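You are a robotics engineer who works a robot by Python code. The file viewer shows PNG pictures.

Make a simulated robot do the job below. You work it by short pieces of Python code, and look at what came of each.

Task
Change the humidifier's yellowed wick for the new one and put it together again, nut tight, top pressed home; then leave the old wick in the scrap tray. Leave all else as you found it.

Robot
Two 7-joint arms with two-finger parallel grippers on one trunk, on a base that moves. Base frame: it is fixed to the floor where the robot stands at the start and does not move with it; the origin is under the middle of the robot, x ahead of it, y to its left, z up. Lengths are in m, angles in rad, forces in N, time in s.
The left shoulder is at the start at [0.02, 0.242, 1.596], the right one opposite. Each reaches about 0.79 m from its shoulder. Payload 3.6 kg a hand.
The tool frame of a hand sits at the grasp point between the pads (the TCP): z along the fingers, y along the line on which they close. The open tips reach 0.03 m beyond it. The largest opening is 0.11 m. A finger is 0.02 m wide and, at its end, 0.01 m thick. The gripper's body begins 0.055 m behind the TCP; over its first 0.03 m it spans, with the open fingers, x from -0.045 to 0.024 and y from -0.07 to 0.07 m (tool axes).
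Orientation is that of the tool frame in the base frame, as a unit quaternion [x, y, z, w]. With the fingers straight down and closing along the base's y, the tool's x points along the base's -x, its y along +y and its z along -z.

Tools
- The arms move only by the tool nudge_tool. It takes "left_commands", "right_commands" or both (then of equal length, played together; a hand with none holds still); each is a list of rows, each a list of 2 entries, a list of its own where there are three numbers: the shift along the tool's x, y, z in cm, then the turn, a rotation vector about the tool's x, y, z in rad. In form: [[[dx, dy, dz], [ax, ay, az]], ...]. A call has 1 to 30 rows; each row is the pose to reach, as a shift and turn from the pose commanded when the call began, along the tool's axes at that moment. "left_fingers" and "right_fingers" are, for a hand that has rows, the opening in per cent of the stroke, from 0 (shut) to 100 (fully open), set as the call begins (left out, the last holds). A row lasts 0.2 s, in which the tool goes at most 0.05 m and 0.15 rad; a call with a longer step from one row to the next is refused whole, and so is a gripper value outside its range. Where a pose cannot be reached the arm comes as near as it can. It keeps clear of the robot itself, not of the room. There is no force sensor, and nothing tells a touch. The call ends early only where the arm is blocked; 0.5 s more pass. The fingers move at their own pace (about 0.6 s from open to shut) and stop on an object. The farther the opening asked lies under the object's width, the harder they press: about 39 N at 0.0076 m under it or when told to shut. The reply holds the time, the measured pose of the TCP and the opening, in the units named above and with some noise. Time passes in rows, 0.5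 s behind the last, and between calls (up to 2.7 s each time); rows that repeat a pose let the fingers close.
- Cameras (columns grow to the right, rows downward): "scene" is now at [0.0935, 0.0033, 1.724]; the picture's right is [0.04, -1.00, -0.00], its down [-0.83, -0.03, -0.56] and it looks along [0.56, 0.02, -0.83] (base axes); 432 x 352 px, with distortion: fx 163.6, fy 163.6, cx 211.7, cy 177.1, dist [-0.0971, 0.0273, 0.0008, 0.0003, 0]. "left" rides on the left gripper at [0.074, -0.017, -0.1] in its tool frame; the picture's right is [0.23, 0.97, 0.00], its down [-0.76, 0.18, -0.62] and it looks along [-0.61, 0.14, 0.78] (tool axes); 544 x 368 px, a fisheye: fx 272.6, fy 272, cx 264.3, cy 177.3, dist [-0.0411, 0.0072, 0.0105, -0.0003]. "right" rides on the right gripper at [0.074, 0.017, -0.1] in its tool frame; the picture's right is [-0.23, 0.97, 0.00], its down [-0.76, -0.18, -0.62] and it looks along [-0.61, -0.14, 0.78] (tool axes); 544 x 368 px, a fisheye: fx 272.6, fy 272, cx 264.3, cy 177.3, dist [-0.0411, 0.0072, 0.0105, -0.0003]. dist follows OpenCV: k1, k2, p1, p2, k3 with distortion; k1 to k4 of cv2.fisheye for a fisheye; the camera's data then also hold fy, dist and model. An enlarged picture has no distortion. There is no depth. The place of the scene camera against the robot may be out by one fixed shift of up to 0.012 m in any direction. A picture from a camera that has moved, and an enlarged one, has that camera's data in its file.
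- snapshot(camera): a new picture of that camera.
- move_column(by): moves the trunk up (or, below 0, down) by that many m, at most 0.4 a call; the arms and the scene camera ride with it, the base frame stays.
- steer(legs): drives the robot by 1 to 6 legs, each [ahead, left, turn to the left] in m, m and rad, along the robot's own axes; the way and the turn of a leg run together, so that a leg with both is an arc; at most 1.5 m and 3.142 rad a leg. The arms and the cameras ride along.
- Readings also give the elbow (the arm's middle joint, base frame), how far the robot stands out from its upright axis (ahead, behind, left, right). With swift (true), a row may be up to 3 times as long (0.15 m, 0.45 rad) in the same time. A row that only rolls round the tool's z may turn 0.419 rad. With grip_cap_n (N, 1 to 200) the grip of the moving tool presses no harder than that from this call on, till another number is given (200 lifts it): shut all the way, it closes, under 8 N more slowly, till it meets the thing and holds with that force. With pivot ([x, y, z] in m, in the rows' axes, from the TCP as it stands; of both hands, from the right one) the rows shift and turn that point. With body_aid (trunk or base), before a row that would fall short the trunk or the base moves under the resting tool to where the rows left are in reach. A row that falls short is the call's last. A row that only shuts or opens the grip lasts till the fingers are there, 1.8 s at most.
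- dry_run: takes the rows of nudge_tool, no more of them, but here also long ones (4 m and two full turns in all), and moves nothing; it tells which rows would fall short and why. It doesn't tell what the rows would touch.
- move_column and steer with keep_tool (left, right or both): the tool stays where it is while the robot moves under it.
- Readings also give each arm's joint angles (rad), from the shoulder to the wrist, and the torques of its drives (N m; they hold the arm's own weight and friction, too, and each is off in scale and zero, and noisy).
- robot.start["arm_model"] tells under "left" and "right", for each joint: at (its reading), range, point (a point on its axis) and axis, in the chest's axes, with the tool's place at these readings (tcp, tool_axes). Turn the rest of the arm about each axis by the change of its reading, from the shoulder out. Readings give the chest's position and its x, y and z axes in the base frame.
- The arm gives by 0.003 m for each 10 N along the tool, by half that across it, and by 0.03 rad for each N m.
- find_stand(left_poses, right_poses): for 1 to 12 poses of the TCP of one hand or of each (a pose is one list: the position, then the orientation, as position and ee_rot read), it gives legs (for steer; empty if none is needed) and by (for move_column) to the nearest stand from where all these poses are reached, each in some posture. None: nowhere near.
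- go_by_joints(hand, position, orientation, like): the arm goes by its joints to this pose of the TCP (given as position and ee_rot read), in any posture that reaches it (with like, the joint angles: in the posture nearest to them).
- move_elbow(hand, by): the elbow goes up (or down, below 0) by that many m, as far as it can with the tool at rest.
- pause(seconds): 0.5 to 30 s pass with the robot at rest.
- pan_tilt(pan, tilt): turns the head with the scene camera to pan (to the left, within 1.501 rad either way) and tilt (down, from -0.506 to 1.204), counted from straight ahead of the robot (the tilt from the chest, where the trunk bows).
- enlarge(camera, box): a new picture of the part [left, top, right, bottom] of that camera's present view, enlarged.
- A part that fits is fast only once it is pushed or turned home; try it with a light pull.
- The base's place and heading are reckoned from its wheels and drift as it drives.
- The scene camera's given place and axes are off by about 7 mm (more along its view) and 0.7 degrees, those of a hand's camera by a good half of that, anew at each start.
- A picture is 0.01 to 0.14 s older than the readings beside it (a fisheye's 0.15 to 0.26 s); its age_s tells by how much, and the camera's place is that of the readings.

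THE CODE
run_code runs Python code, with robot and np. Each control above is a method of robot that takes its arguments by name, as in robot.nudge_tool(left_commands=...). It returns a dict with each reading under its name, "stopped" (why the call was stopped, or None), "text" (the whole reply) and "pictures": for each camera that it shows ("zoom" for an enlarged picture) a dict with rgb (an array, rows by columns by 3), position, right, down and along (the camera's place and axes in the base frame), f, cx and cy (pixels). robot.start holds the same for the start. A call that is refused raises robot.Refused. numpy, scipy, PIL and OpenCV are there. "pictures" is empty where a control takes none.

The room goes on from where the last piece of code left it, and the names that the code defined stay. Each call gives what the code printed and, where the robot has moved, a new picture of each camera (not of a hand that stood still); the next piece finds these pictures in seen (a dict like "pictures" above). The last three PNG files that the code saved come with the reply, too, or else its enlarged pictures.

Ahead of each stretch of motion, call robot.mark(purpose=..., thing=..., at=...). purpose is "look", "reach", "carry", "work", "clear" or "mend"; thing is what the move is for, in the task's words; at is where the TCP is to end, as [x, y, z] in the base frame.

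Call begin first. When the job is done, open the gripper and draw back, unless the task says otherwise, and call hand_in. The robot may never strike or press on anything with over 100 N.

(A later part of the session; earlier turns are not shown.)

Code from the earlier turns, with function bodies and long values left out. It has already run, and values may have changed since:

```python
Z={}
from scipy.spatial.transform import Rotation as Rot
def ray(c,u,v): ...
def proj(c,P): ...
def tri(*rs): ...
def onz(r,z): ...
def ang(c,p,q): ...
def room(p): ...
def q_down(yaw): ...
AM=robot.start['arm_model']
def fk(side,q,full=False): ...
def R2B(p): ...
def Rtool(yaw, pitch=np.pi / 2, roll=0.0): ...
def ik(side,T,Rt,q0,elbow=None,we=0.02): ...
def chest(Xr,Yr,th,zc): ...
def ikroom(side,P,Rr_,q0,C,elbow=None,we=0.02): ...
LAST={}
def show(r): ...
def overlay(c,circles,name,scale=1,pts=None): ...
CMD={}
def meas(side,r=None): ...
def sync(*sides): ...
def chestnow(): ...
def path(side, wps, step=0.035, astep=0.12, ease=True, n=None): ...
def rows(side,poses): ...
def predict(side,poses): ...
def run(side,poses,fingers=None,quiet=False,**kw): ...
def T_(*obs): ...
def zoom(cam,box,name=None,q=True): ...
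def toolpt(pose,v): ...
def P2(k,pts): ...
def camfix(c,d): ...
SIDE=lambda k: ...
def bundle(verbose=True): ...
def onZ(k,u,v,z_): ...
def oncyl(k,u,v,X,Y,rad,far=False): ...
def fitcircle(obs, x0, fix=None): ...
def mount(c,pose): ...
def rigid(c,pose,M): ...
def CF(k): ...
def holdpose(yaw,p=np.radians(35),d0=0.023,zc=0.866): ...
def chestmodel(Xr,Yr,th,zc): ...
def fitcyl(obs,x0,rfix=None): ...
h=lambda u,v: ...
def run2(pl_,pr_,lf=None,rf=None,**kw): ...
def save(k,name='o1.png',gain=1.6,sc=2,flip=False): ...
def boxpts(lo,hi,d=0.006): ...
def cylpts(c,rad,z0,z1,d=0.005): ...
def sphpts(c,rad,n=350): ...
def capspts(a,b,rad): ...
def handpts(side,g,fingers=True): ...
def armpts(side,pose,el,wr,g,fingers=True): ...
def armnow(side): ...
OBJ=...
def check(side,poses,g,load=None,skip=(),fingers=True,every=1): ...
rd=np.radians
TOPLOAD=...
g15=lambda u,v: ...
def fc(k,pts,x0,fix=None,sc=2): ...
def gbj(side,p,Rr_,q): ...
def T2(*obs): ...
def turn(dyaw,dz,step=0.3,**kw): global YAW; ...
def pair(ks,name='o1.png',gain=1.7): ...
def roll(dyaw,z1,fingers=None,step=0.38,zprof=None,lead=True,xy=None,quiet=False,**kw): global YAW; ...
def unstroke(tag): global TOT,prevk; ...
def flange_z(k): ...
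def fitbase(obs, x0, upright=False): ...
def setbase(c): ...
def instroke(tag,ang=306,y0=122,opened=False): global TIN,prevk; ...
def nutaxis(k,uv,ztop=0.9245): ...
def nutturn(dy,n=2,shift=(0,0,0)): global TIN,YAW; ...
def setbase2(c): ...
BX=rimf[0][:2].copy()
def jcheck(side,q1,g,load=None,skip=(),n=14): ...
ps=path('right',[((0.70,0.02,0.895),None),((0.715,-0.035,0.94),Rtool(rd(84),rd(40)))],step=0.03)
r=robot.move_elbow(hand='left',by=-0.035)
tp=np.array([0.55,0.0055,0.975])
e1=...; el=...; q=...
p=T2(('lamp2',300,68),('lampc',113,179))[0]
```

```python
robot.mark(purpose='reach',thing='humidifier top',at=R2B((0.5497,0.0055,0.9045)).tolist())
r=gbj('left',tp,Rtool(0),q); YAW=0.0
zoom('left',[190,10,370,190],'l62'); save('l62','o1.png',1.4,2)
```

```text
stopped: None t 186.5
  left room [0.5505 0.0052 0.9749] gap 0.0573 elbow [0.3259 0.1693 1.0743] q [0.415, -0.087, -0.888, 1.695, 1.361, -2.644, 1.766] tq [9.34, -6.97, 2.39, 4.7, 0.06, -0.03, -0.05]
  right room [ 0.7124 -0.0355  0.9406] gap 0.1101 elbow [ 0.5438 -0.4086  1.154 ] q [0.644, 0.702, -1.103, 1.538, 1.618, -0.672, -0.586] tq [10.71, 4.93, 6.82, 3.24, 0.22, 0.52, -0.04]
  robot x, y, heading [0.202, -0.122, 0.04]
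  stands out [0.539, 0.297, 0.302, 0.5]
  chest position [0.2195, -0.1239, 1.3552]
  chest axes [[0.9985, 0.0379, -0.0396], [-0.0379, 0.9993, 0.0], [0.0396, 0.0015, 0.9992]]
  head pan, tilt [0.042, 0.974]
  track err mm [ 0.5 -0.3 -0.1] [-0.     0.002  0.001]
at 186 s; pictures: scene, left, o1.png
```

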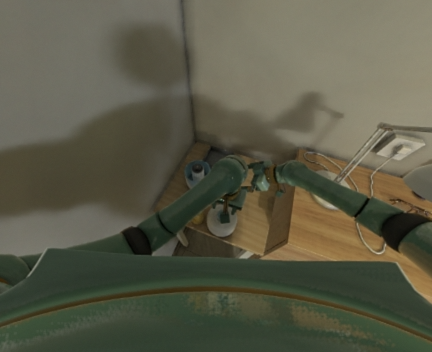

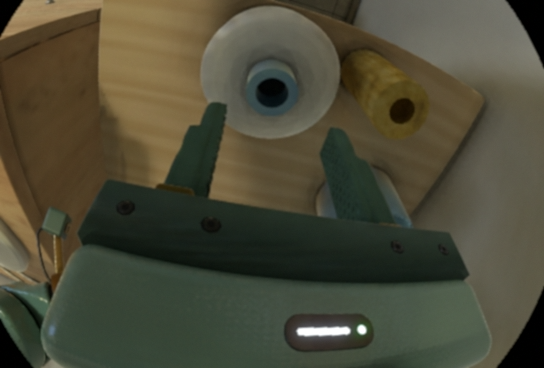

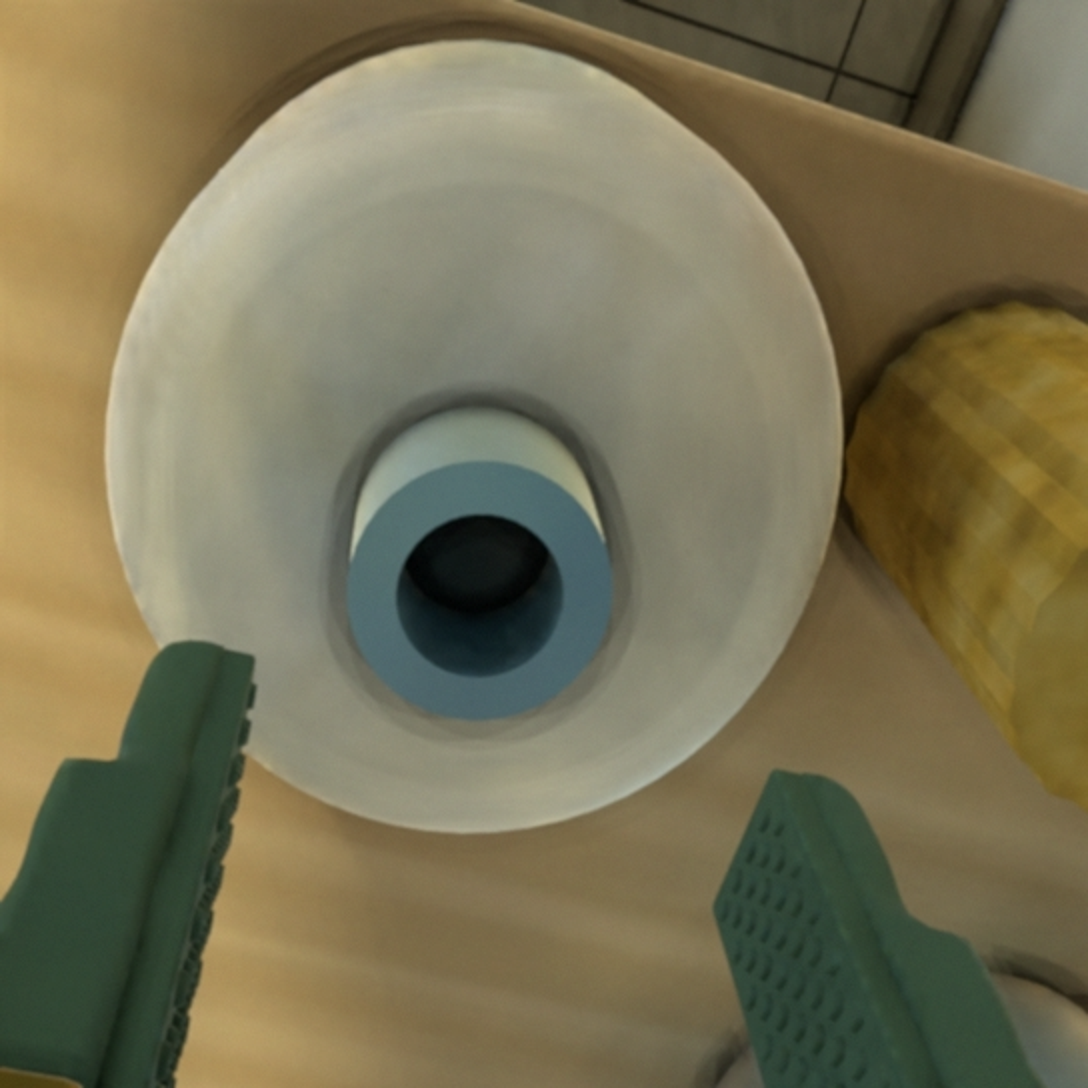

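```python
f1=fc('l62',[(347,592),(614,588),(482,461),(480,720)],[0.55,0.0,0.896,0.0187],{3:0.0187}); print(f1, fc('l62',[(347,592),(614,588),(482,461),(480,720)],[0.55,0.0,0.896,0.0187],{2:0.896}))
ps=path('left',[((0.5500,0.0052,0.9045),None)],step=0.025)
check('left',ps,0.057)
r=run('left',ps,quiet=True)
zoom('left',[190,70,370,220],'l63a')
r=run('left',[CMD['left']],fingers=0)
zoom('left',[190,70,370,220],'l63'); pair(['l8','l63'],'o1.png',1.3)
```

```text
(array([0.5471, 0.0032, 0.8969, 0.0187]), array([ 0.1,  0.1, -0.1, -0.1])) (array([0.5475, 0.0033, 0.896 , 0.0188]), array([ 0.1,  0.1, -0.1, -0.1]))
rows 5 ik err 0 joint margin (np.float64(0.27), 'j6', 0) end q [ 0.43 -0.02 -1.    1.51  1.07 -2.17  1.47] elbow [0.3255 0.1866 1.0727]
{('arm', 'top'): (0.004, 4), ('arm', 'old'): (0.031, 4), ('arm', 'right'): (0.046, 4)}
  track err mm [-0.   0.4  0.7] rad [-0.001  0.004 -0.003]
stopped: None t 188.8
  left room [0.5492 0.0044 0.9058] gap 0.0376 elbow [0.326  0.1863 1.0684] q [0.422, -0.03, -0.99, 1.517, 1.073, -2.182, 1.468] tq [8.82, -5.36, 2.49, 4.94, -0.05, 0.18, -0.13]
  right room [ 0.7123 -0.0357  0.9407] gap 0.1101 elbow [ 0.5438 -0.4086  1.154 ] q [0.644, 0.702, -1.103, 1.538, 1.618, -0.672, -0.586] tq [10.81, 4.77, 6.92, 3.34, 0.17, 0.54, -0.02]
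  robot x, y, heading [0.202, -0.122, 0.04]
  stands out [0.539, 0.297, 0.305, 0.5]
  chest position [0.2193, -0.1241, 1.3552]
  chest axes [[0.9985, 0.0379, -0.0395], [-0.0379, 0.9993, 0.0001], [0.0395, 0.0014, 0.9992]]
  head pan, tilt [0.042, 0.974]
  track err mm [-0.8 -0.8  1.3] rad [-0.001  0.004 -0.003]
at 189 s; pictures: scene, left, o1.png
```

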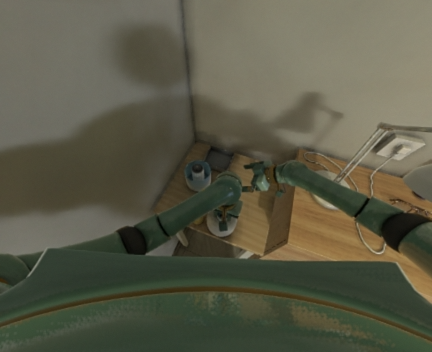

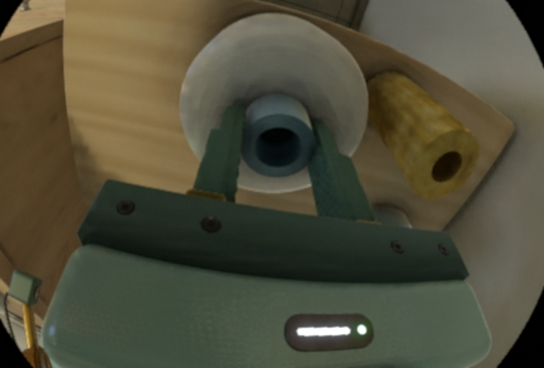

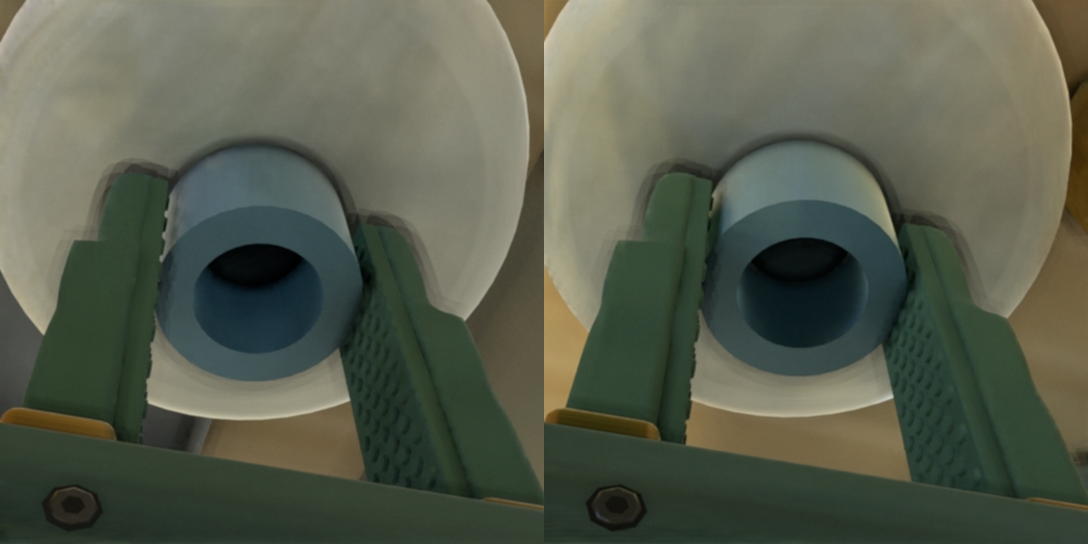

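```python
OBJ.pop('top',None)
ps=path('left',[((0.552,0.004,0.93),None),((0.59,0.005,0.985),None),((0.625,0.015,1.022),None)],step=0.03)
check('left',ps,0.0375,TOPLOAD)
saveq=LAST['left_joint angles']
q=np.array(saveq)
for p,Rr_ in ps: q,e1,e2,el,wr=ikroom('left',p,Rr_,q,chestnow())
LAST['left_joint angles']=q.tolist()
tp=np.array([BX[0],BX[1],1.05])
q1,e1,e2,el,wr=ikroom('left',tp,Rtool(0),[0.8,-0.17,-0.35,1.1,1.0,-2.5,1.0],chestnow(),elbow=(0.43,0.185,1.15),we=0.003); print(np.round(q1,2),e1,el)
jcheck('left',q1,0.0375,TOPLOAD)
LAST['left_joint angles']=saveq
```

```text
rows 7 ik err 0 joint margin (np.float64(0.19), 'j6', 6) end q [ 0.64 -0.19 -0.78  1.46  1.44 -2.67  1.71] elbow [0.3918 0.1574 1.1165]
{('arm', 'old'): (0.042, 0), ('arm', 'right'): (0.026, 3), ('load', 'old'): (0.017, 0), ('load', 'right'): (0.0, 4), ('load', 'table'): (0.006, 0)}
[ 0.82 -0.2  -0.26  1.16  1.09 -2.57  1.06] 0.0 [0.4326 0.1825 1.1576]
0 [0.625 0.015 1.022] z-axis [-0. -0. -1.] elbow [0.3924 0.1586 1.117 ]
2 [0.6442 0.0388 1.0273] z-axis [ 0.01  0.01 -1.  ] elbow [0.399  0.162  1.1225]
4 [0.661  0.0628 1.0324] z-axis [ 0.02  0.01 -1.  ] elbow [0.4052 0.1654 1.1281]
6 [0.6752 0.0868 1.0371] z-axis [ 0.02  0.01 -1.  ] elbow [0.4112 0.1689 1.1339]
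8 [0.6871 0.1104 1.0413] z-axis [ 0.02  0.01 -1.  ] elbow [0.417  0.1723 1.1397]
10 [0.6967 0.1335 1.0449] z-axis [ 0.01  0.01 -1.  ] elbow [0.4224 0.1757 1.1456]
12 [0.7042 0.1556 1.0478] z-axis [ 0.01  0.01 -1.  ] elbow [0.4276 0.1791 1.1516]
14 [0.7099 0.1765 1.05  ] z-axis [-0. -0. -1.] elbow [0.4326 0.1825 1.1576]
{('arm', 'right'): (0.038, 0), ('load', 'old'): (0.053, 0), ('load', 'right'): (0.0, 1), ('load', 'base'): (0.039, 4), ('load', 'stack'): (0.028, 7), ('load', 'stem'): (0.014, 8)}
at 189 s; pictures: none, as the robot has not moved
```

```python
for end in [((0.545,0.02,1.015),80),((0.555,0.02,1.02),80),((0.54,0.03,1.02),76)]:
    ps=path('left',[((0.551,0.004,0.93),None),((0.548,0.006,0.975),Rtool(0,rd(87))),(end[0],Rtool(0,rd(end[1])))],step=0.03)
    check('left',ps,0.0375,TOPLOAD)
    q=np.array(saveq)
    for p,Rr_ in ps: q,e1,e2,el,wr=ikroom('left',p,Rr_,q,chestnow())
    LAST['left_joint angles']=q.tolist()
    jcheck('left',q1,0.0375,TOPLOAD)
    LAST['left_joint angles']=saveq
```

```text
rows 6 ik err 0 joint margin (np.float64(0.14), 'j6', 5) end q [ 0.36 -0.04 -0.88  1.93  1.31 -2.72  1.8 ] elbow [0.3111 0.1778 1.0661]
{('arm', 'old'): (0.042, 0), ('arm', 'right'): (0.046, 0), ('load', 'old'): (0.011, 4), ('load', 'right'): (0.032, 5), ('load', 'table'): (0.005, 0)}
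0 [0.545 0.02  1.015] z-axis [ 0.17 -0.   -0.98] elbow [0.311  0.1776 1.066 ]
2 [0.5812 0.0475 1.017 ] z-axis [ 0.16  0.04 -0.99] elbow [0.3316 0.1789 1.0756]
4 [0.6129 0.075  1.0211] z-axis [ 0.15  0.07 -0.99] elbow [0.3512 0.18   1.0866]
6 [0.6402 0.1013 1.0264] z-axis [ 0.12  0.08 -0.99] elbow [0.3698 0.181  1.0988]
8 [0.6631 0.1254 1.0324] z-axis [ 0.09  0.08 -0.99] elbow [0.3873 0.1818 1.1121]
10 [0.6821 0.1465 1.0385] z-axis [ 0.06  0.07 -1.  ] elbow [0.4036 0.1823 1.1264]
12 [0.6975 0.1638 1.0445] z-axis [ 0.03  0.04 -1.  ] elbow [0.4187 0.1826 1.1416]
14 [0.7099 0.1765 1.05  ] z-axis [-0. -0. -1.] elbow [0.4326 0.1825 1.1576]
{('load', 'old'): (0.012, 1), ('load', 'right'): (0.015, 2), ('load', 'base'): (0.035, 5), ('load', 'stem'): (0.009, 7), ('load', 'stack'): (0.024, 7)}
rows 6 ik err 0 joint margin (np.float64(0.13), 'j6', 5) end q [ 0.39 -0.06 -0.86  1.9   1.33 -2.73  1.8 ] elbow [0.3199 0.1752 1.07  ]
{('arm', 'old'): (0.042, 0), ('arm', 'right'): (0.046, 0), ('load', 'old'): (0.013, 3), ('load', 'right'): (0.022, 5), ('load', 'table'): (0.006, 0)}
0 [0.555 0.02  1.02 ] z-axis [ 0.17 -0.   -0.98] elbow [0.3199 0.1753 1.07  ]
2 [0.5891 0.0472 1.022 ] z-axis [ 0.16  0.04 -0.99] elbow [0.3389 0.1768 1.0795]
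4 [0.6189 0.0742 1.0256] z-axis [ 0.14  0.07 -0.99] elbow [0.357  0.1782 1.0902]
6 [0.6445 0.1002 1.0303] z-axis [ 0.12  0.08 -0.99] elbow [0.3742 0.1795 1.1019]
8 [0.666  0.1242 1.0354] z-axis [ 0.09  0.08 -0.99] elbow [0.3904 0.1806 1.1146]
10 [0.6838 0.1454 1.0406] z-axis [ 0.06  0.06 -1.  ] elbow [0.4055 0.1815 1.1282]
12 [0.6983 0.163  1.0455] z-axis [ 0.03  0.04 -1.  ] elbow [0.4196 0.1821 1.1426]
14 [0.7099 0.1765 1.05  ] z-axis [-0. -0. -1.] elbow [0.4326 0.1825 1.1576]
{('load', 'old'): (0.019, 1), ('load', 'right'): (0.01, 2), ('load', 'base'): (0.038, 5), ('load', 'stem'): (0.012, 7), ('load', 'stack'): (0.026, 6)}
rows 6 ik err 0 joint margin (np.float64(0.22), 'j6', 5) end q [ 0.36  0.02 -0.9   2.02  1.23 -2.64  1.75] elbow [0.3028 0.1952 1.0633]
{('arm', 'old'): (0.042, 0), ('arm', 'right'): (0.046, 0), ('load', 'old'): (0.008, 3), ('load', 'right'): (0.035, 5), ('load', 'table'): (0.006, 0)}
0 [0.54 0.03 1.02] z-axis [ 0.24 -0.   -0.97] elbow [0.3028 0.1951 1.0633]
2 [0.5791 0.0576 1.0219] z-axis [ 0.23  0.05 -0.97] elbow [0.3248 0.1939 1.0728]
4 [0.613  0.085  1.0259] z-axis [ 0.2   0.09 -0.98] elbow [0.3459 0.1926 1.0839]
6 [0.6415 0.111  1.031 ] z-axis [ 0.17  0.1  -0.98] elbow [0.3658 0.1911 1.0964]
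8 [0.665  0.1342 1.0364] z-axis [ 0.13  0.1  -0.99] elbow [0.3845 0.1893 1.1101]
10 [0.6838 0.1534 1.0415] z-axis [ 0.09  0.08 -0.99] elbow [0.4019 0.1874 1.125 ]
12 [0.6986 0.1678 1.0461] z-axis [ 0.04  0.05 -1.  ] elbow [0.4179 0.1851 1.1409]
14 [0.7099 0.1765 1.05  ] z-axis [-0. -0. -1.] elbow [0.4326 0.1825 1.1576]
{('load', 'old'): (0.012, 1), ('load', 'right'): (0.021, 2), ('load', 'base'): (0.04, 5), ('load', 'stack'): (0.029, 6), ('load', 'stem'): (0.015, 7)}
at 189 s; pictures: none, as the robot has not moved
```

```python
ps=path('left',[((0.552,0.003,0.93),None),((0.55,0.002,0.98),Rtool(0,rd(86))),((0.547,0.015,1.026),Rtool(0,rd(77)))],step=0.03)
check('left',ps,0.0375,TOPLOAD)
robot.mark(purpose='carry',thing='humidifier top',at=R2B((BX[0],BX[1],0.988)).tolist())
r=run('left',ps)
tp=np.array([BX[0],BX[1],1.055])
q1,e1,e2,el,wr=ikroom('left',tp,Rtool(0),[0.8,-0.17,-0.35,1.1,1.0,-2.5,1.0],chestnow(),elbow=(0.43,0.185,1.15),we=0.003); print(np.round(q1,2),e1,el)
jcheck('left',q1,0.0375,TOPLOAD)
```

```text
rows 6 ik err 0 joint margin (np.float64(0.15), 'j6', 5) end q [ 0.36 -0.05 -0.89  1.96  1.26 -2.71  1.8 ] elbow [0.3114 0.1749 1.0662]
{('arm', 'old'): (0.042, 0), ('arm', 'right'): (0.046, 0), ('load', 'old'): (0.018, 0), ('load', 'right'): (0.023, 5), ('load', 'table'): (0.006, 0)}
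stopped: None t 190.4
  left room [0.5472 0.0152 1.0256] gap 0.0376 elbow [0.3115 0.1764 1.065 ] q [0.367, -0.051, -0.899, 1.97, 1.283, -2.728, 1.815] tq [8.51, -7.07, 2.11, 4.74, -0.14, -0.08, -0.11]
  right room [ 0.7124 -0.0356  0.9407] gap 0.1101 elbow [ 0.5438 -0.4086  1.154 ] q [0.646, 0.702, -1.103, 1.539, 1.618, -0.672, -0.585] tq [10.47, 4.78, 6.97, 3.42, 0.19, 0.49, 0.05]
  robot x, y, heading [0.202, -0.122, 0.04]
  stands out [0.539, 0.297, 0.304, 0.501]
  chest position [0.2196, -0.1241, 1.355]
  chest axes [[0.9985, 0.0378, -0.0397], [-0.0379, 0.9993, 0.0001], [0.0397, 0.0014, 0.9992]]
  head pan, tilt [0.042, 0.974]
  track err mm [ 0.2  0.2 -0.4] rad [ 0.001  0.    -0.003]
[ 0.82 -0.2  -0.25  1.17  1.1  -2.6   1.09] 0.0 [0.4338 0.181  1.1585]
0 [0.5461 0.0141 1.0275] z-axis [ 0.22 -0.   -0.97] elbow [0.3126 0.1752 1.0664]
2 [0.583  0.0425 1.0286] z-axis [ 0.21  0.05 -0.98] elbow [0.3332 0.1766 1.0761]
4 [0.6152 0.0711 1.0317] z-axis [ 0.18  0.08 -0.98] elbow [0.3528 0.1779 1.0871]
6 [0.6425 0.0986 1.0361] z-axis [ 0.15  0.1  -0.98] elbow [0.3713 0.179  1.0994]
8 [0.6652 0.1239 1.0411] z-axis [ 0.12  0.1  -0.99] elbow [0.3888 0.1799 1.1128]
10 [0.6837 0.1458 1.0461] z-axis [ 0.08  0.08 -0.99] elbow [0.405  0.1806 1.1272]
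12 [0.6984 0.1636 1.0508] z-axis [ 0.04  0.05 -1.  ] elbow [0.42   0.181  1.1425]
14 [0.7099 0.1764 1.055 ] z-axis [-0. -0. -1.] elbow [0.4338 0.181  1.1585]
{('load', 'old'): (0.025, 2), ('load', 'right'): (0.014, 2), ('load', 'base'): (0.046, 7), ('load', 'stem'): (0.019, 7), ('load', 'stack'): (0.034, 6)}
at 190 s; pictures: scene, left
```

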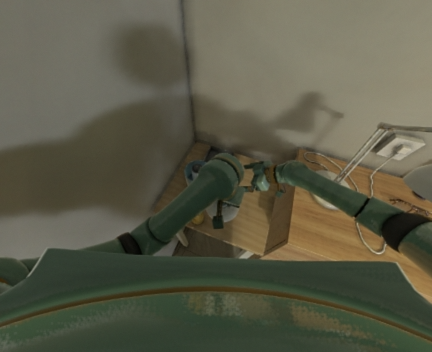

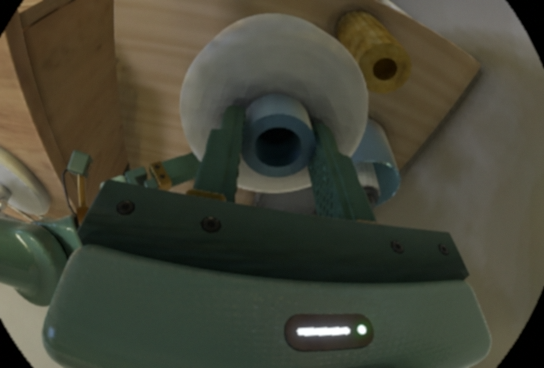

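```python
r=gbj('left',tp,Rtool(0),q1)
if not r['stopped']:
    ps=path('left',[((BX[0]+0.0007,BX[1]+0.0002,1.003),None)],step=0.02)
    r=run('left',ps)
    zoom('right',[230,35,360,175],'r64'); save('r64','o1.png',1.6,2)
    zoom('scene',[180,150,220,195],'s64'); save('s64','o2.png',1.5,2)
    zoom('left',[220,0,330,60],'l64'); save('l64','o3.png',1.4,1.5)
```

```text
stopped: None t 192.2
  left room [0.7101 0.1763 1.0556] gap 0.0376 elbow [0.4324 0.1796 1.1571] q [0.815, -0.211, -0.236, 1.182, 1.096, -2.611, 1.087] tq [16.31, -3.06, 0.51, 5.19, 0.01, 0.02, -0.15]
  right room [ 0.7123 -0.0357  0.9406] gap 0.1101 elbow [ 0.5438 -0.4086  1.154 ] q [0.644, 0.7, -1.103, 1.536, 1.62, -0.67, -0.588] tq [10.67, 4.56, 6.93, 3.32, 0.2, 0.48, -0.01]
  robot x, y, heading [0.202, -0.122, 0.04]
  stands out [0.58, 0.297, 0.305, 0.5]
  chest position [0.2204, -0.1253, 1.356]
  chest axes [[0.9985, 0.0378, -0.0393], [-0.0379, 0.9993, 0.0002], [0.0393, 0.0013, 0.9992]]
  head pan, tilt [0.042, 0.974]
  track err mm [ 0.2 -0.1  0.6] [-0.002 -0.002  0.005]
stopped: None t 193.6
  left room [0.7112 0.1778 1.0036] gap 0.0376 elbow [0.4234 0.1964 1.1466] q [0.792, -0.138, -0.358, 1.077, 0.995, -2.299, 0.925] tq [15.96, -3.34, 1.23, 5.65, 0.08, -0.09, -0.09]
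  right room [ 0.7132 -0.0357  0.9416] gap 0.1101 elbow [ 0.5438 -0.4086  1.154 ] q [0.644, 0.702, -1.103, 1.536, 1.62, -0.67, -0.588] tq [10.81, 4.09, 7.37, 3.1, 0.27, 0.47, -0.02]
  robot x, y, heading [0.202, -0.122, 0.04]
  stands out [0.586, 0.297, 0.302, 0.5]
  chest position [0.2208, -0.1252, 1.356]
  chest axes [[0.9985, 0.0379, -0.0396], [-0.0379, 0.9993, 0.0001], [0.0396, 0.0014, 0.9992]]
  head pan, tilt [0.042, 0.974]
  track err mm [0.6 1.1 0.6] rad [-0.002 -0.002  0.005]
at 194 s; pictures: scene, left, o1.png, o2.png, o3.png
```

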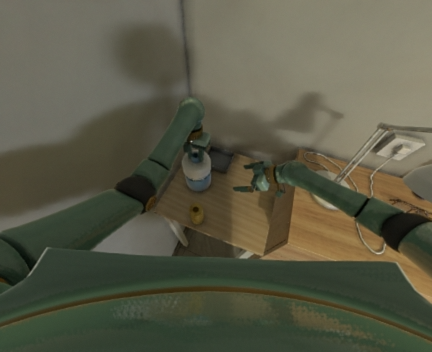

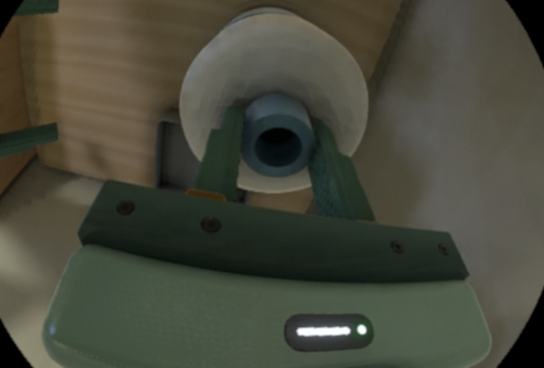

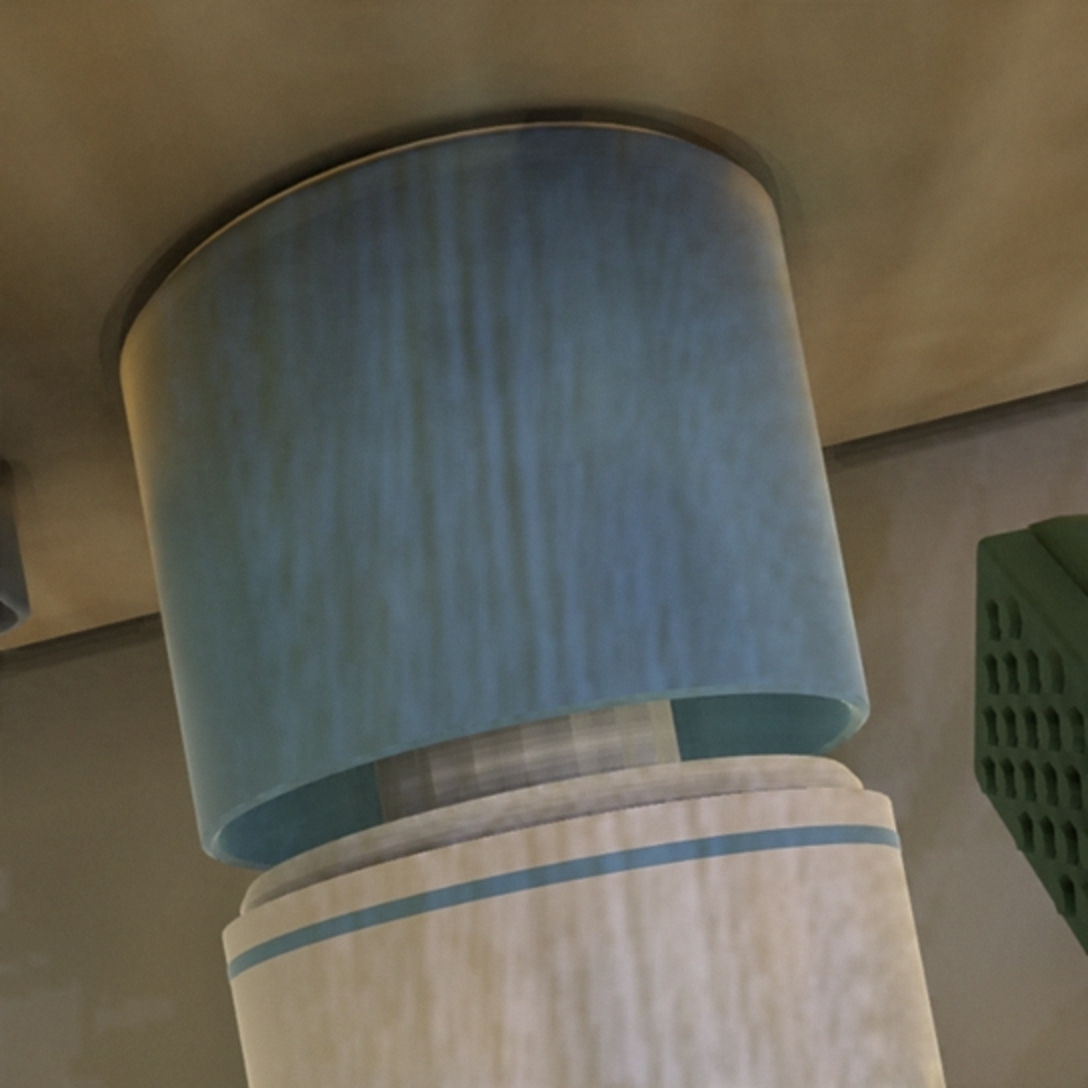

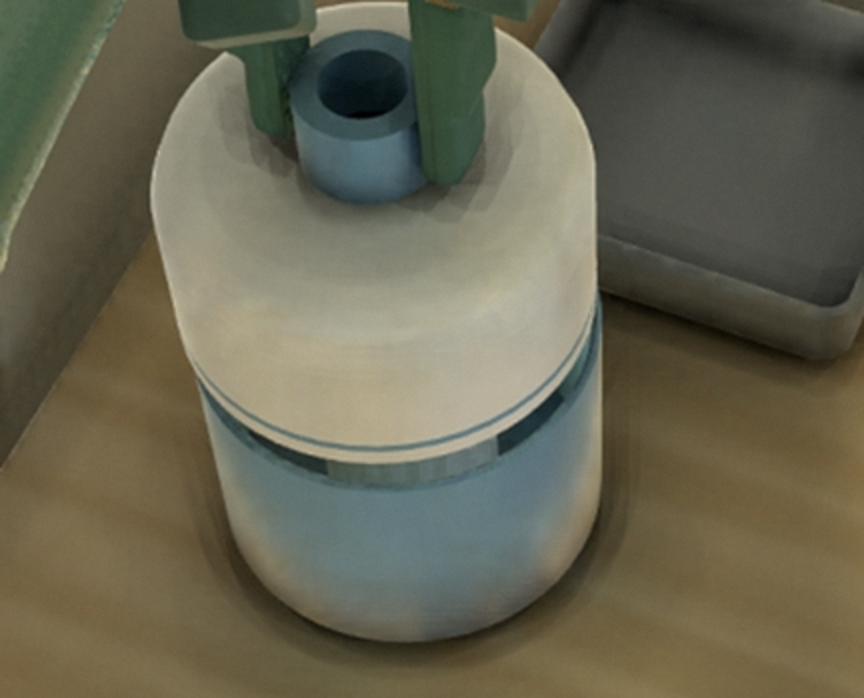

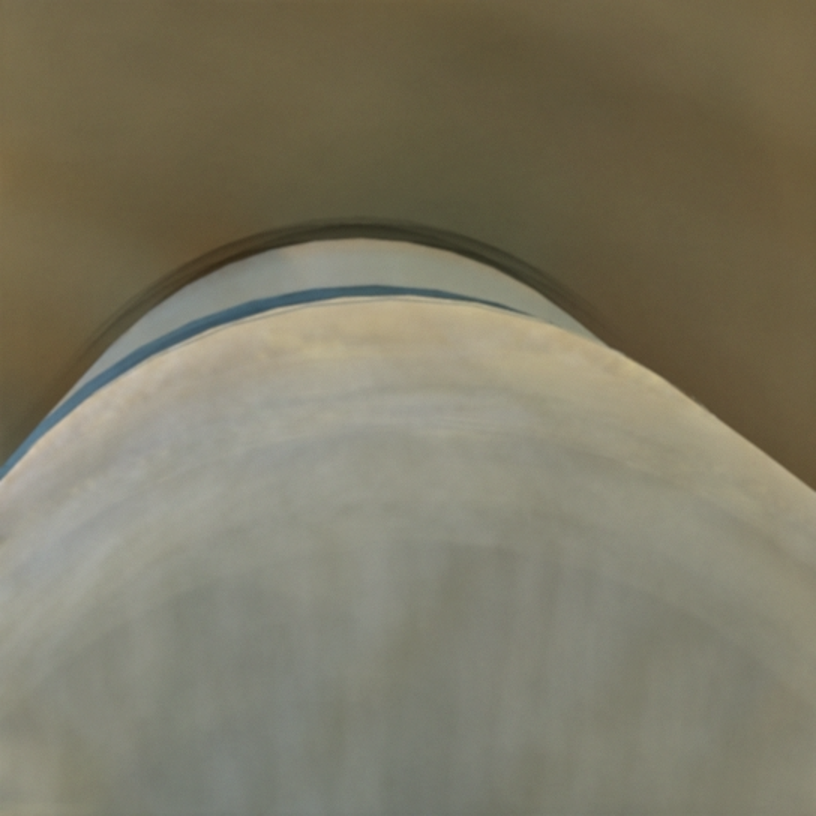

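```python
import inspect
print(LAST['left_joint torques'], meas('left')[0])
ps=path('left',[((0.7108,0.1757,0.998),None),((0.7108,0.1757,0.991),None)],step=0.004,ease=False)
check('left',ps,0.038,skip=('base','stack','stem'))
robot.mark(purpose='carry',thing='humidifier top',at=R2B(np.array([0.7108,0.1757,0.991])).tolist())
r=run('left',ps)
zoom('right',[230,35,360,175],'r65'); save('r65','o1.png',1.6,1.5)
```

```text
[15.96, -3.34, 1.23, 5.65, 0.08, -0.09, -0.09] [0.7112 0.1778 1.0036]
rows 4 ik err 0 joint margin (np.float64(0.27), 'j2', 2) end q [ 0.79 -0.13 -0.38  1.05  0.97 -2.24  0.89] elbow [0.4242 0.1976 1.1476]
{}
stopped: None t 194.7
  left room [0.7104 0.176  0.9908] gap 0.0376 elbow [0.4248 0.1962 1.1486] q [0.789, -0.129, -0.38, 1.045, 0.97, -2.236, 0.895] tq [16.43, -3.01, 1.42, 5.88, -0.01, -0.07, -0.11]
  right room [ 0.7132 -0.0357  0.9416] gap 0.1101 elbow [ 0.5438 -0.4086  1.154 ] q [0.644, 0.7, -1.103, 1.536, 1.62, -0.67, -0.588] tq [10.54, 4.6, 7.17, 3.16, 0.23, 0.52, -0.03]
  robot x, y, heading [0.202, -0.122, 0.04]
  stands out [0.586, 0.297, 0.301, 0.5]
  chest position [0.2207, -0.1252, 1.356]
  chest axes [[0.9985, 0.0378, -0.0396], [-0.0378, 0.9993, 0.0001], [0.0395, 0.0014, 0.9992]]
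  head pan, tilt [0.042, 0.974]
  track err mm [-0.4  0.3 -0.2] rad [-0.002 -0.002  0.005]
at 195 s; pictures: scene, left, o1.png
```

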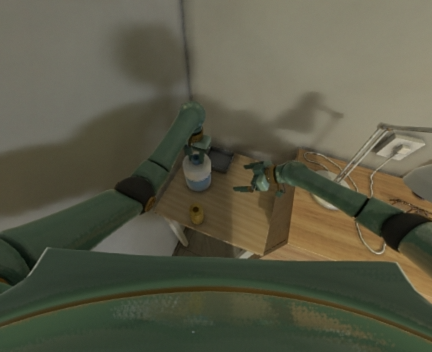

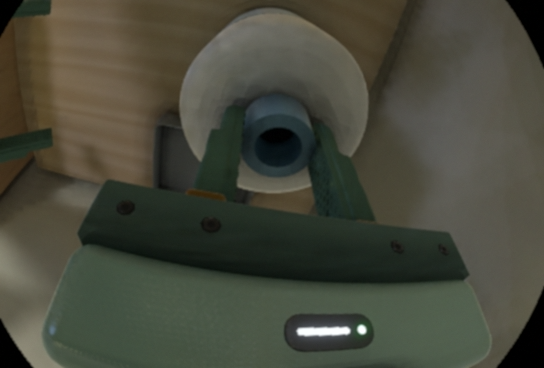

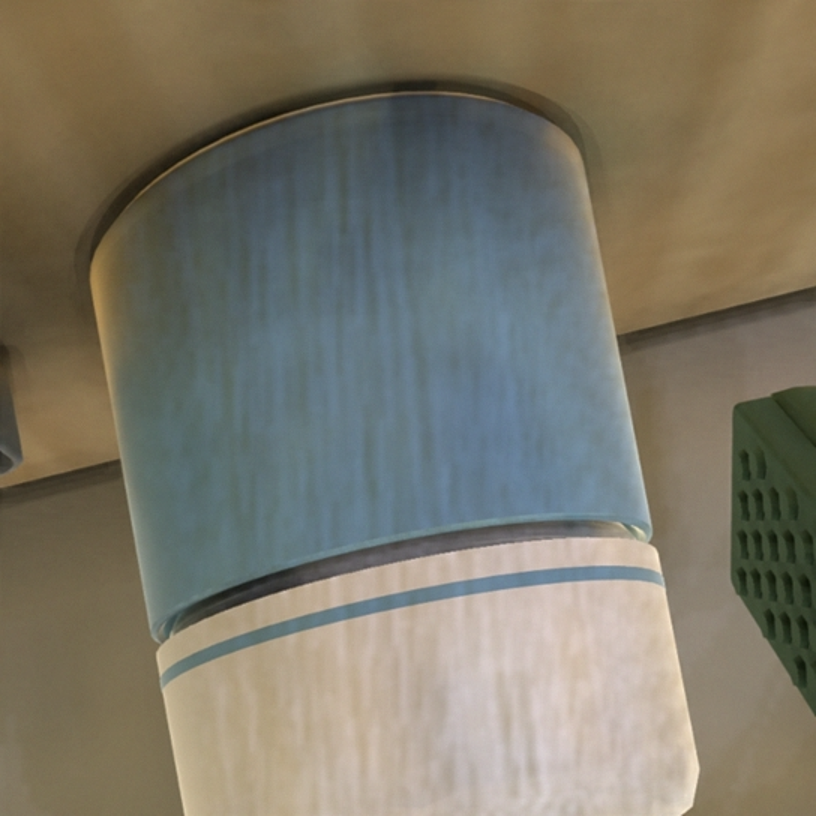

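```python
ps=path('left',[((0.7108,0.1757,0.983),None)],step=0.003,ease=False)
robot.mark(purpose='work',thing='humidifier top',at=R2B(np.array([0.7108,0.1757,0.986])).tolist())
r=run('left',ps)
zoom('right',[230,35,360,175],'r66'); save('r66','o1.png',1.6,1.5)
```

```text
stopped: None t 195.6
  left room [0.7122 0.1753 0.9882] gap 0.0376 elbow [0.4223 0.1969 1.1498] q [0.794, -0.131, -0.389, 1.025, 0.962, -2.213, 0.883] tq [10.74, -1.34, 1.39, 3.12, 0.14, -0.14, -0.12]
  right room [ 0.7125 -0.0363  0.9425] gap 0.1101 elbow [ 0.5438 -0.4086  1.154 ] q [0.644, 0.7, -1.103, 1.534, 1.62, -0.67, -0.59] tq [10.45, 4.23, 7.23, 3.2, 0.19, 0.5, -0.02]
  robot x, y, heading [0.202, -0.122, 0.04]
  stands out [0.587, 0.297, 0.301, 0.5]
  chest position [0.2177, -0.1234, 1.3549]
  chest axes [[0.9985, 0.0379, -0.0386], [-0.0379, 0.9993, 0.0002], [0.0386, 0.0013, 0.9993]]
  head pan, tilt [0.042, 0.974]
  track err mm [ 1.4 -0.4  5.2] rad [-0.     0.002  0.003]
at 196 s; pictures: scene, o1.png
```

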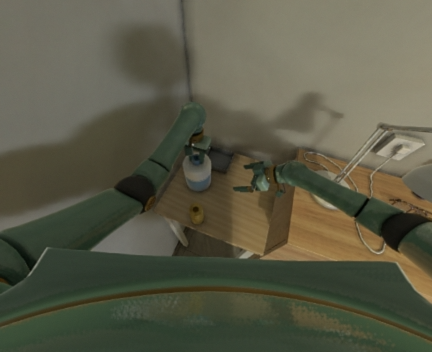

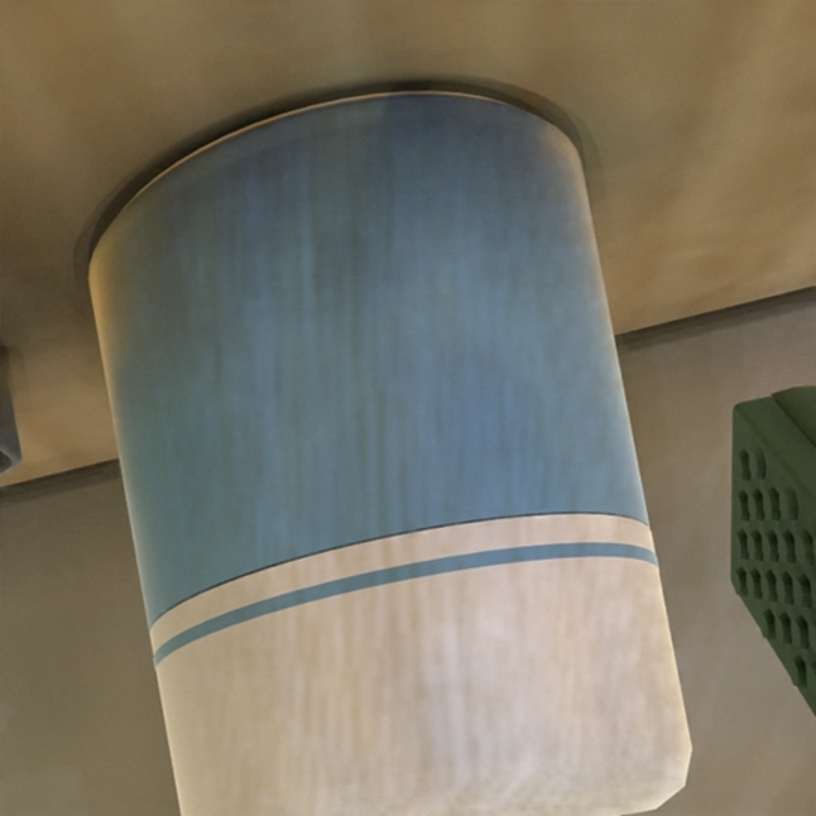

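```python
ps=path('left',[((0.7103,0.1757,0.9765),None)],step=0.0035,ease=False)
robot.mark(purpose='work',thing='humidifier top',at=R2B(np.array([0.7108,0.1757,0.986])).tolist())
r=run('left',ps)
zoom('right',[230,35,360,175],'r67'); save('r67','o1.png',1.6,1.5)
```

```text
stopped: None t 196.2
  left room [0.7123 0.1752 0.9882] gap 0.0376 elbow [0.4248 0.1951 1.1496] q [0.798, -0.129, -0.391, 1.018, 0.958, -2.201, 0.876] tq [5.99, -0.7, 0.22, -0.91, -0.02, 0.52, -0.24]
  right room [ 0.7116 -0.0366  0.9421] gap 0.1101 elbow [ 0.5438 -0.4086  1.154 ] q [0.644, 0.7, -1.103, 1.534, 1.62, -0.67, -0.59] tq [10.4, 4.12, 6.99, 3.4, 0.26, 0.57, -0.07]
  robot x, y, heading [0.202, -0.122, 0.04]
  stands out [0.586, 0.297, 0.301, 0.5]
  chest position [0.2179, -0.1241, 1.3557]
  chest axes [[0.9986, 0.038, -0.0374], [-0.038, 0.9993, 0.0003], [0.0373, 0.0011, 0.9993]]
  head pan, tilt [0.042, 0.974]
  track err mm [ 2.  -0.5 11.7] rad [ 0.    -0.002  0.003]
at 196 s; pictures: scene, o1.png
```

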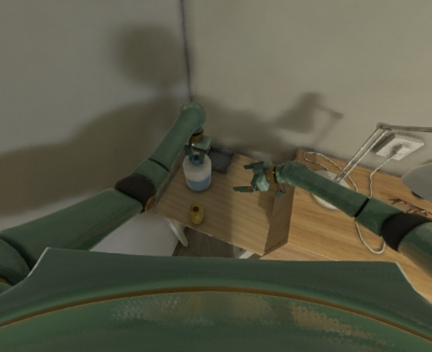

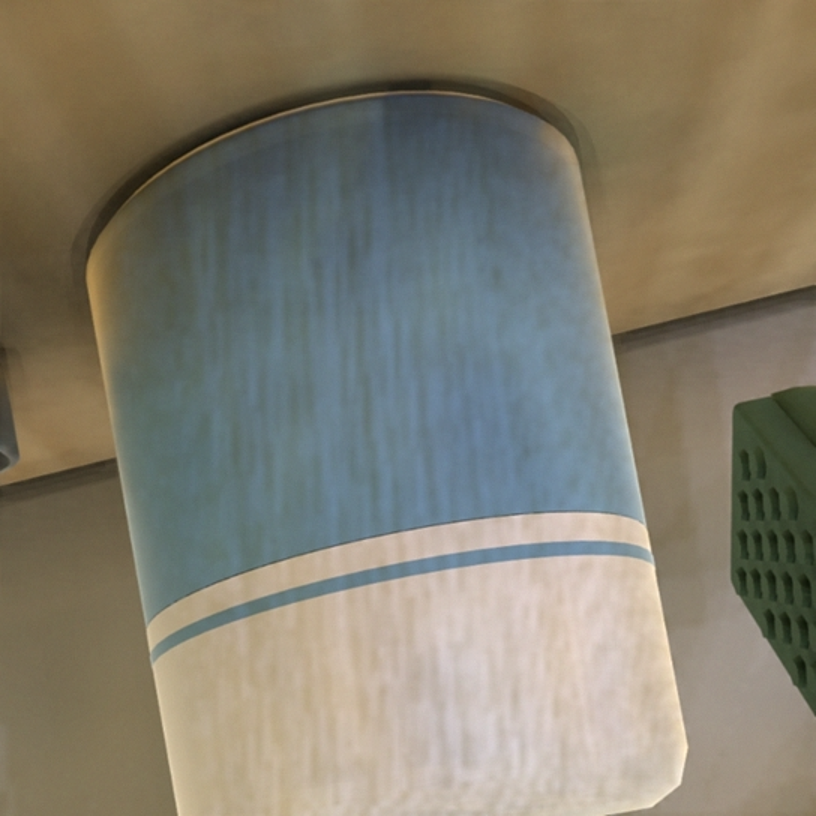

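```python
ps=path('left',[((0.7110,0.1757,0.9875),None),((0.7110,0.1757,0.9950),None)],step=0.005,ease=False)
robot.mark(purpose='work',thing='humidifier top',at=R2B(np.array([0.711,0.1757,0.993])).tolist())
r=run('left',ps)
zoom('right',[230,35,360,175],'r68'); save('r68','o1.png',1.6,1.5)
```

```text
stopped: None t 197.4
  left room [0.7111 0.1749 0.9932] gap 0.0376 elbow [0.4218 0.198  1.1484] q [0.785, -0.134, -0.37, 1.059, 0.974, -2.258, 0.902] tq [17.88, -3.96, 1.6, 6.85, 0.0, 0.1, -0.16]
  right room [ 0.714  -0.0368  0.9422] gap 0.1101 elbow [ 0.5438 -0.4086  1.154 ] q [0.644, 0.702, -1.103, 1.536, 1.62, -0.672, -0.588] tq [10.46, 4.24, 7.21, 3.15, 0.27, 0.49, -0.02]
  robot x, y, heading [0.202, -0.122, 0.04]
  stands out [0.586, 0.297, 0.302, 0.5]
  chest position [0.2202, -0.1242, 1.3551]
  chest axes [[0.9985, 0.0379, -0.0399], [-0.0379, 0.9993, 0.0002], [0.0399, 0.0013, 0.9992]]
  head pan, tilt [0.042, 0.974]
  track err mm [ 0.1 -0.8 -1.8] rad [-0.002 -0.     0.001]
at 197 s; pictures: scene, left, o1.png
```

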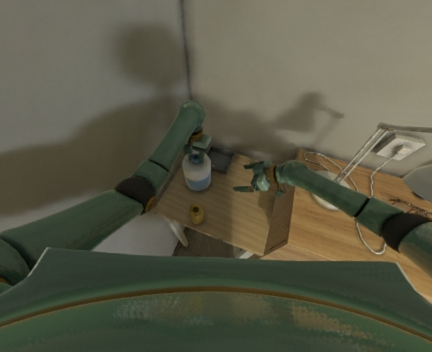

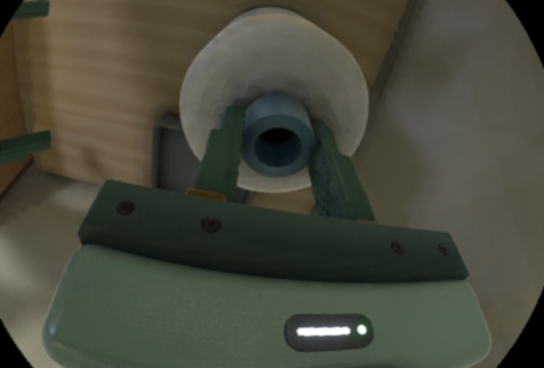

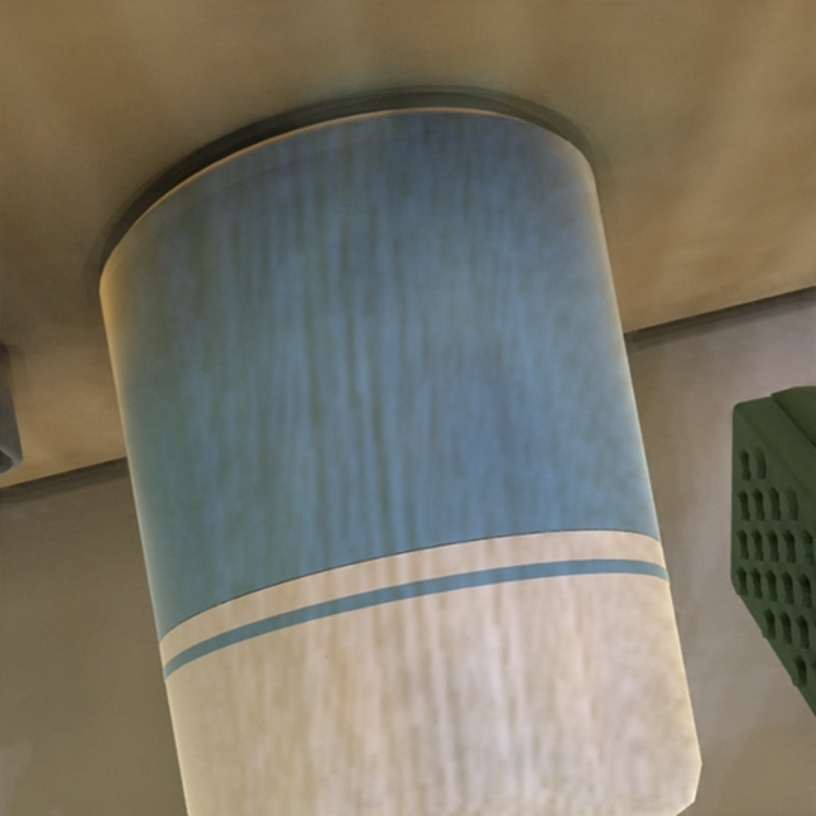

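```python
print(np.array(AM['left']['range'])); print(np.array(AM['right']['range']))
Cn=chestnow(); print(Cn)
ql=np.array(LAST['left_joint angles'])
for P,pit in [((0.711,0.176,1.05),90),((0.711,0.176,1.10),80),((0.72,0.17,1.16),70),((0.73,0.17,1.20),60),((0.72,0.17,1.22),55),((0.74,0.17,1.22),50)]:
    ql,e1,e2,el,wr=ikroom('left',P,Rtool(0,np.radians(pit)),ql,Cn)
    print(P,pit,np.round(ql,2),e1,e2,el,wr)
qr=np.array(LAST['right_joint angles'])
for zc in (1.275,1.255,1.235):
    C=(Cn[0]+np.array([0.007,0.002,zc-Cn[0][2]]),(Rot.from_euler('z',np.radians(18))*Rot.from_euler('y',0.04+(1.355-zc)*0.4)).as_matrix())
    for pit in (30,35,40):
        for hd in (45,55,65):
            q,e1,e2,el,wr=ikroom('right',(0.86,0.115,0.875),Rtool(np.radians(hd),np.radians(pit)),qr,C)
            print(zc,pit,hd,np.round(q,2),e1,e2,el)
```

```text
[[-1.1519  2.9671]
 [-0.4014  2.5656]
 [-2.5656  2.5656]
 [ 0.0349  2.5133]
 [-2.8623  2.8623]
 [-2.8623  2.8623]
 [-3.002   3.002 ]]
[[-1.1519  2.9671]
 [-0.4014  2.5656]
 [-2.5656  2.5656]
 [ 0.0349  2.5133]
 [-2.8623  2.8623]
 [-2.8623  2.8623]
 [-3.002   3.002 ]]
(array([ 0.2456, -0.06  ,  1.3551]), array([[ 0.951 , -0.3069,  0.0381],
       [ 0.3067,  0.9518,  0.012 ],
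       [-0.0399,  0.0002,  0.9992]]))
(0.711, 0.176, 1.05) 90 [ 0.81 -0.22 -0.23  1.16  1.05 -2.57  1.04] 0.0 0.0 [0.4336 0.177  1.1576] [0.7111 0.1761 1.24  ]
(0.711, 0.176, 1.1) 80 [ 0.76 -0.25 -0.19  1.42  1.06 -2.67  1.08] 0.0 0.0 [0.4248 0.1658 1.1474] [0.6781 0.1761 1.2871]
(0.72, 0.17, 1.16) 70 [ 0.79 -0.28 -0.18  1.57  1.06 -2.69  1.09] 0.0 0.0 [0.4312 0.1594 1.1554] [0.6551 0.1701 1.3386]
(0.73, 0.17, 1.2) 60 [ 0.81 -0.22 -0.24  1.67  1.02 -2.54  1.04] 0.0 0.0 [0.4333 0.1757 1.1572] [0.6351 0.1701 1.3646]
(0.72, 0.17, 1.22) 55 [ 0.79 -0.22 -0.25  1.79  1.02 -2.54  1.04] 0.0 0.0 [0.4284 0.1753 1.1513] [0.6111 0.1701 1.3757]
(0.74, 0.17, 1.22) 50 [ 0.8  -0.14 -0.32  1.76  0.92 -2.29  0.94] 0.0 0.0 [0.4265 0.1988 1.1504] [0.6179 0.1701 1.3656]
1.275 30 45 [ 0.72 -0.06 -0.53  0.82  0.48 -0.43 -0.  ] 0.0 0.0 [ 0.5319 -0.1857  1.0409]
1.275 30 55 [ 0.88  0.08 -0.97  0.74  1.16 -0.32 -0.34] 0.0 0.0 [ 0.5717 -0.2107  1.0687]
1.275 30 65 [ 0.92  0.04 -0.87  0.56  1.79 -0.5  -1.04] 0.0 0.0 [ 0.5777 -0.1956  1.0816]
1.275 35 45 [ 0.78 -0.02 -0.69  0.82  0.51 -0.54  0.2 ] 0.0 0.0 [ 0.5484 -0.1913  1.0527]
1.275 35 55 [ 0.91  0.08 -0.99  0.74  1.07 -0.43 -0.16] 0.0 0.0 [ 0.5775 -0.2072  1.0766]
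1.275 35 65 [ 0.97  0.05 -1.    0.57  1.69 -0.52 -0.8 ] 0.0 0.0 [ 0.5857 -0.1955  1.0917]
1.275 40 45 [ 0.87  0.02 -0.85  0.79  0.61 -0.62  0.33] 0.0 0.0 [ 0.5649 -0.1924  1.0686]
1.275 40 55 [ 0.96  0.07 -1.06  0.72  1.09 -0.52 -0.05] 0.0 0.0 [ 0.5853 -0.2015  1.0885]
1.275 40 65 [ 1.02  0.04 -1.07  0.56  1.61 -0.58 -0.63] 0.0 0.0 [ 0.5914 -0.1895  1.1025]
1.255 30 45 [ 0.72 -0.03 -0.55  0.92  0.46 -0.52  0.1 ] 0.0 0.0 [ 0.5328 -0.1938  1.0182]
1.255 30 55 [ 0.85  0.1  -0.87  0.85  1.   -0.42 -0.19] 0.0 0.0 [ 0.5692 -0.2195  1.0431]
1.255 30 65 [ 0.94  0.11 -0.97  0.71  1.68 -0.48 -0.81] 0.0 0.0 [ 0.5852 -0.2161  1.0626]
1.255 35 45 [ 0.79  0.01 -0.7   0.92  0.51 -0.63  0.27] 0.0 0.0 [ 0.5507 -0.1997  1.0313]
1.255 35 55 [ 0.9   0.11 -0.94  0.85  0.98 -0.52 -0.05] 0.0 0.0 [ 0.578  -0.217   1.0536]
1.255 35 65 [ 0.99  0.12 -1.06  0.72  1.58 -0.52 -0.59] 0.0 0.0 [ 0.5932 -0.214   1.0739]
1.255 40 45 [ 0.87  0.04 -0.84  0.89  0.62 -0.71  0.38] 0.0 0.0 [ 0.5677 -0.2009  1.0478]
1.255 40 55 [ 0.96  0.11 -1.02  0.83  1.02 -0.61  0.05] 0.0 0.0 [ 0.5876 -0.2122  1.0671]
1.255 40 65 [ 1.04  0.11 -1.11  0.7   1.51 -0.6  -0.44] 0.0 0.0 [ 0.5986 -0.2074  1.0843]
1.235 30 45 [ 0.73 -0.01 -0.57  1.01  0.46 -0.61  0.18] 0.0 0.0 [ 0.5356 -0.2008  0.9979]
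1.235 30 55 [ 0.85  0.12 -0.83  0.95  0.92 -0.51 -0.09] 0.0 0.0 [ 0.5693 -0.2264  1.0212]
1.235 30 65 [ 0.97  0.17 -1.03  0.82  1.58 -0.48 -0.61] 0.0 0.0 [ 0.5925 -0.2307  1.0474]
1.235 35 45 [ 0.8   0.04 -0.71  1.    0.53 -0.71  0.33] 0.0 0.0 [ 0.5542 -0.2065  1.0121]
1.235 35 55 [ 0.91  0.13 -0.91  0.94  0.93 -0.6   0.04] 0.0 0.0 [ 0.5799 -0.2245  1.0334]
1.235 35 65 [ 1.02  0.17 -1.08  0.82  1.48 -0.55 -0.43] 0.0 0.0 [ 0.5992 -0.2269  1.0577]
1.235 40 45 [ 0.89  0.07 -0.84  0.97  0.63 -0.79  0.43] 0.0 0.0 [ 0.5713 -0.2077  1.0291]
1.235 40 55 [ 0.97  0.13 -0.99  0.91  0.99 -0.69  0.13] 0.0 0.0 [ 0.5906 -0.2203  1.048 ]
1.235 40 65 [ 1.06  0.15 -1.12  0.8   1.44 -0.65 -0.3 ] 0.0 0.0 [ 0.6042 -0.2196  1.0678]
at 197 s; pictures: none, as the robot has not moved
```

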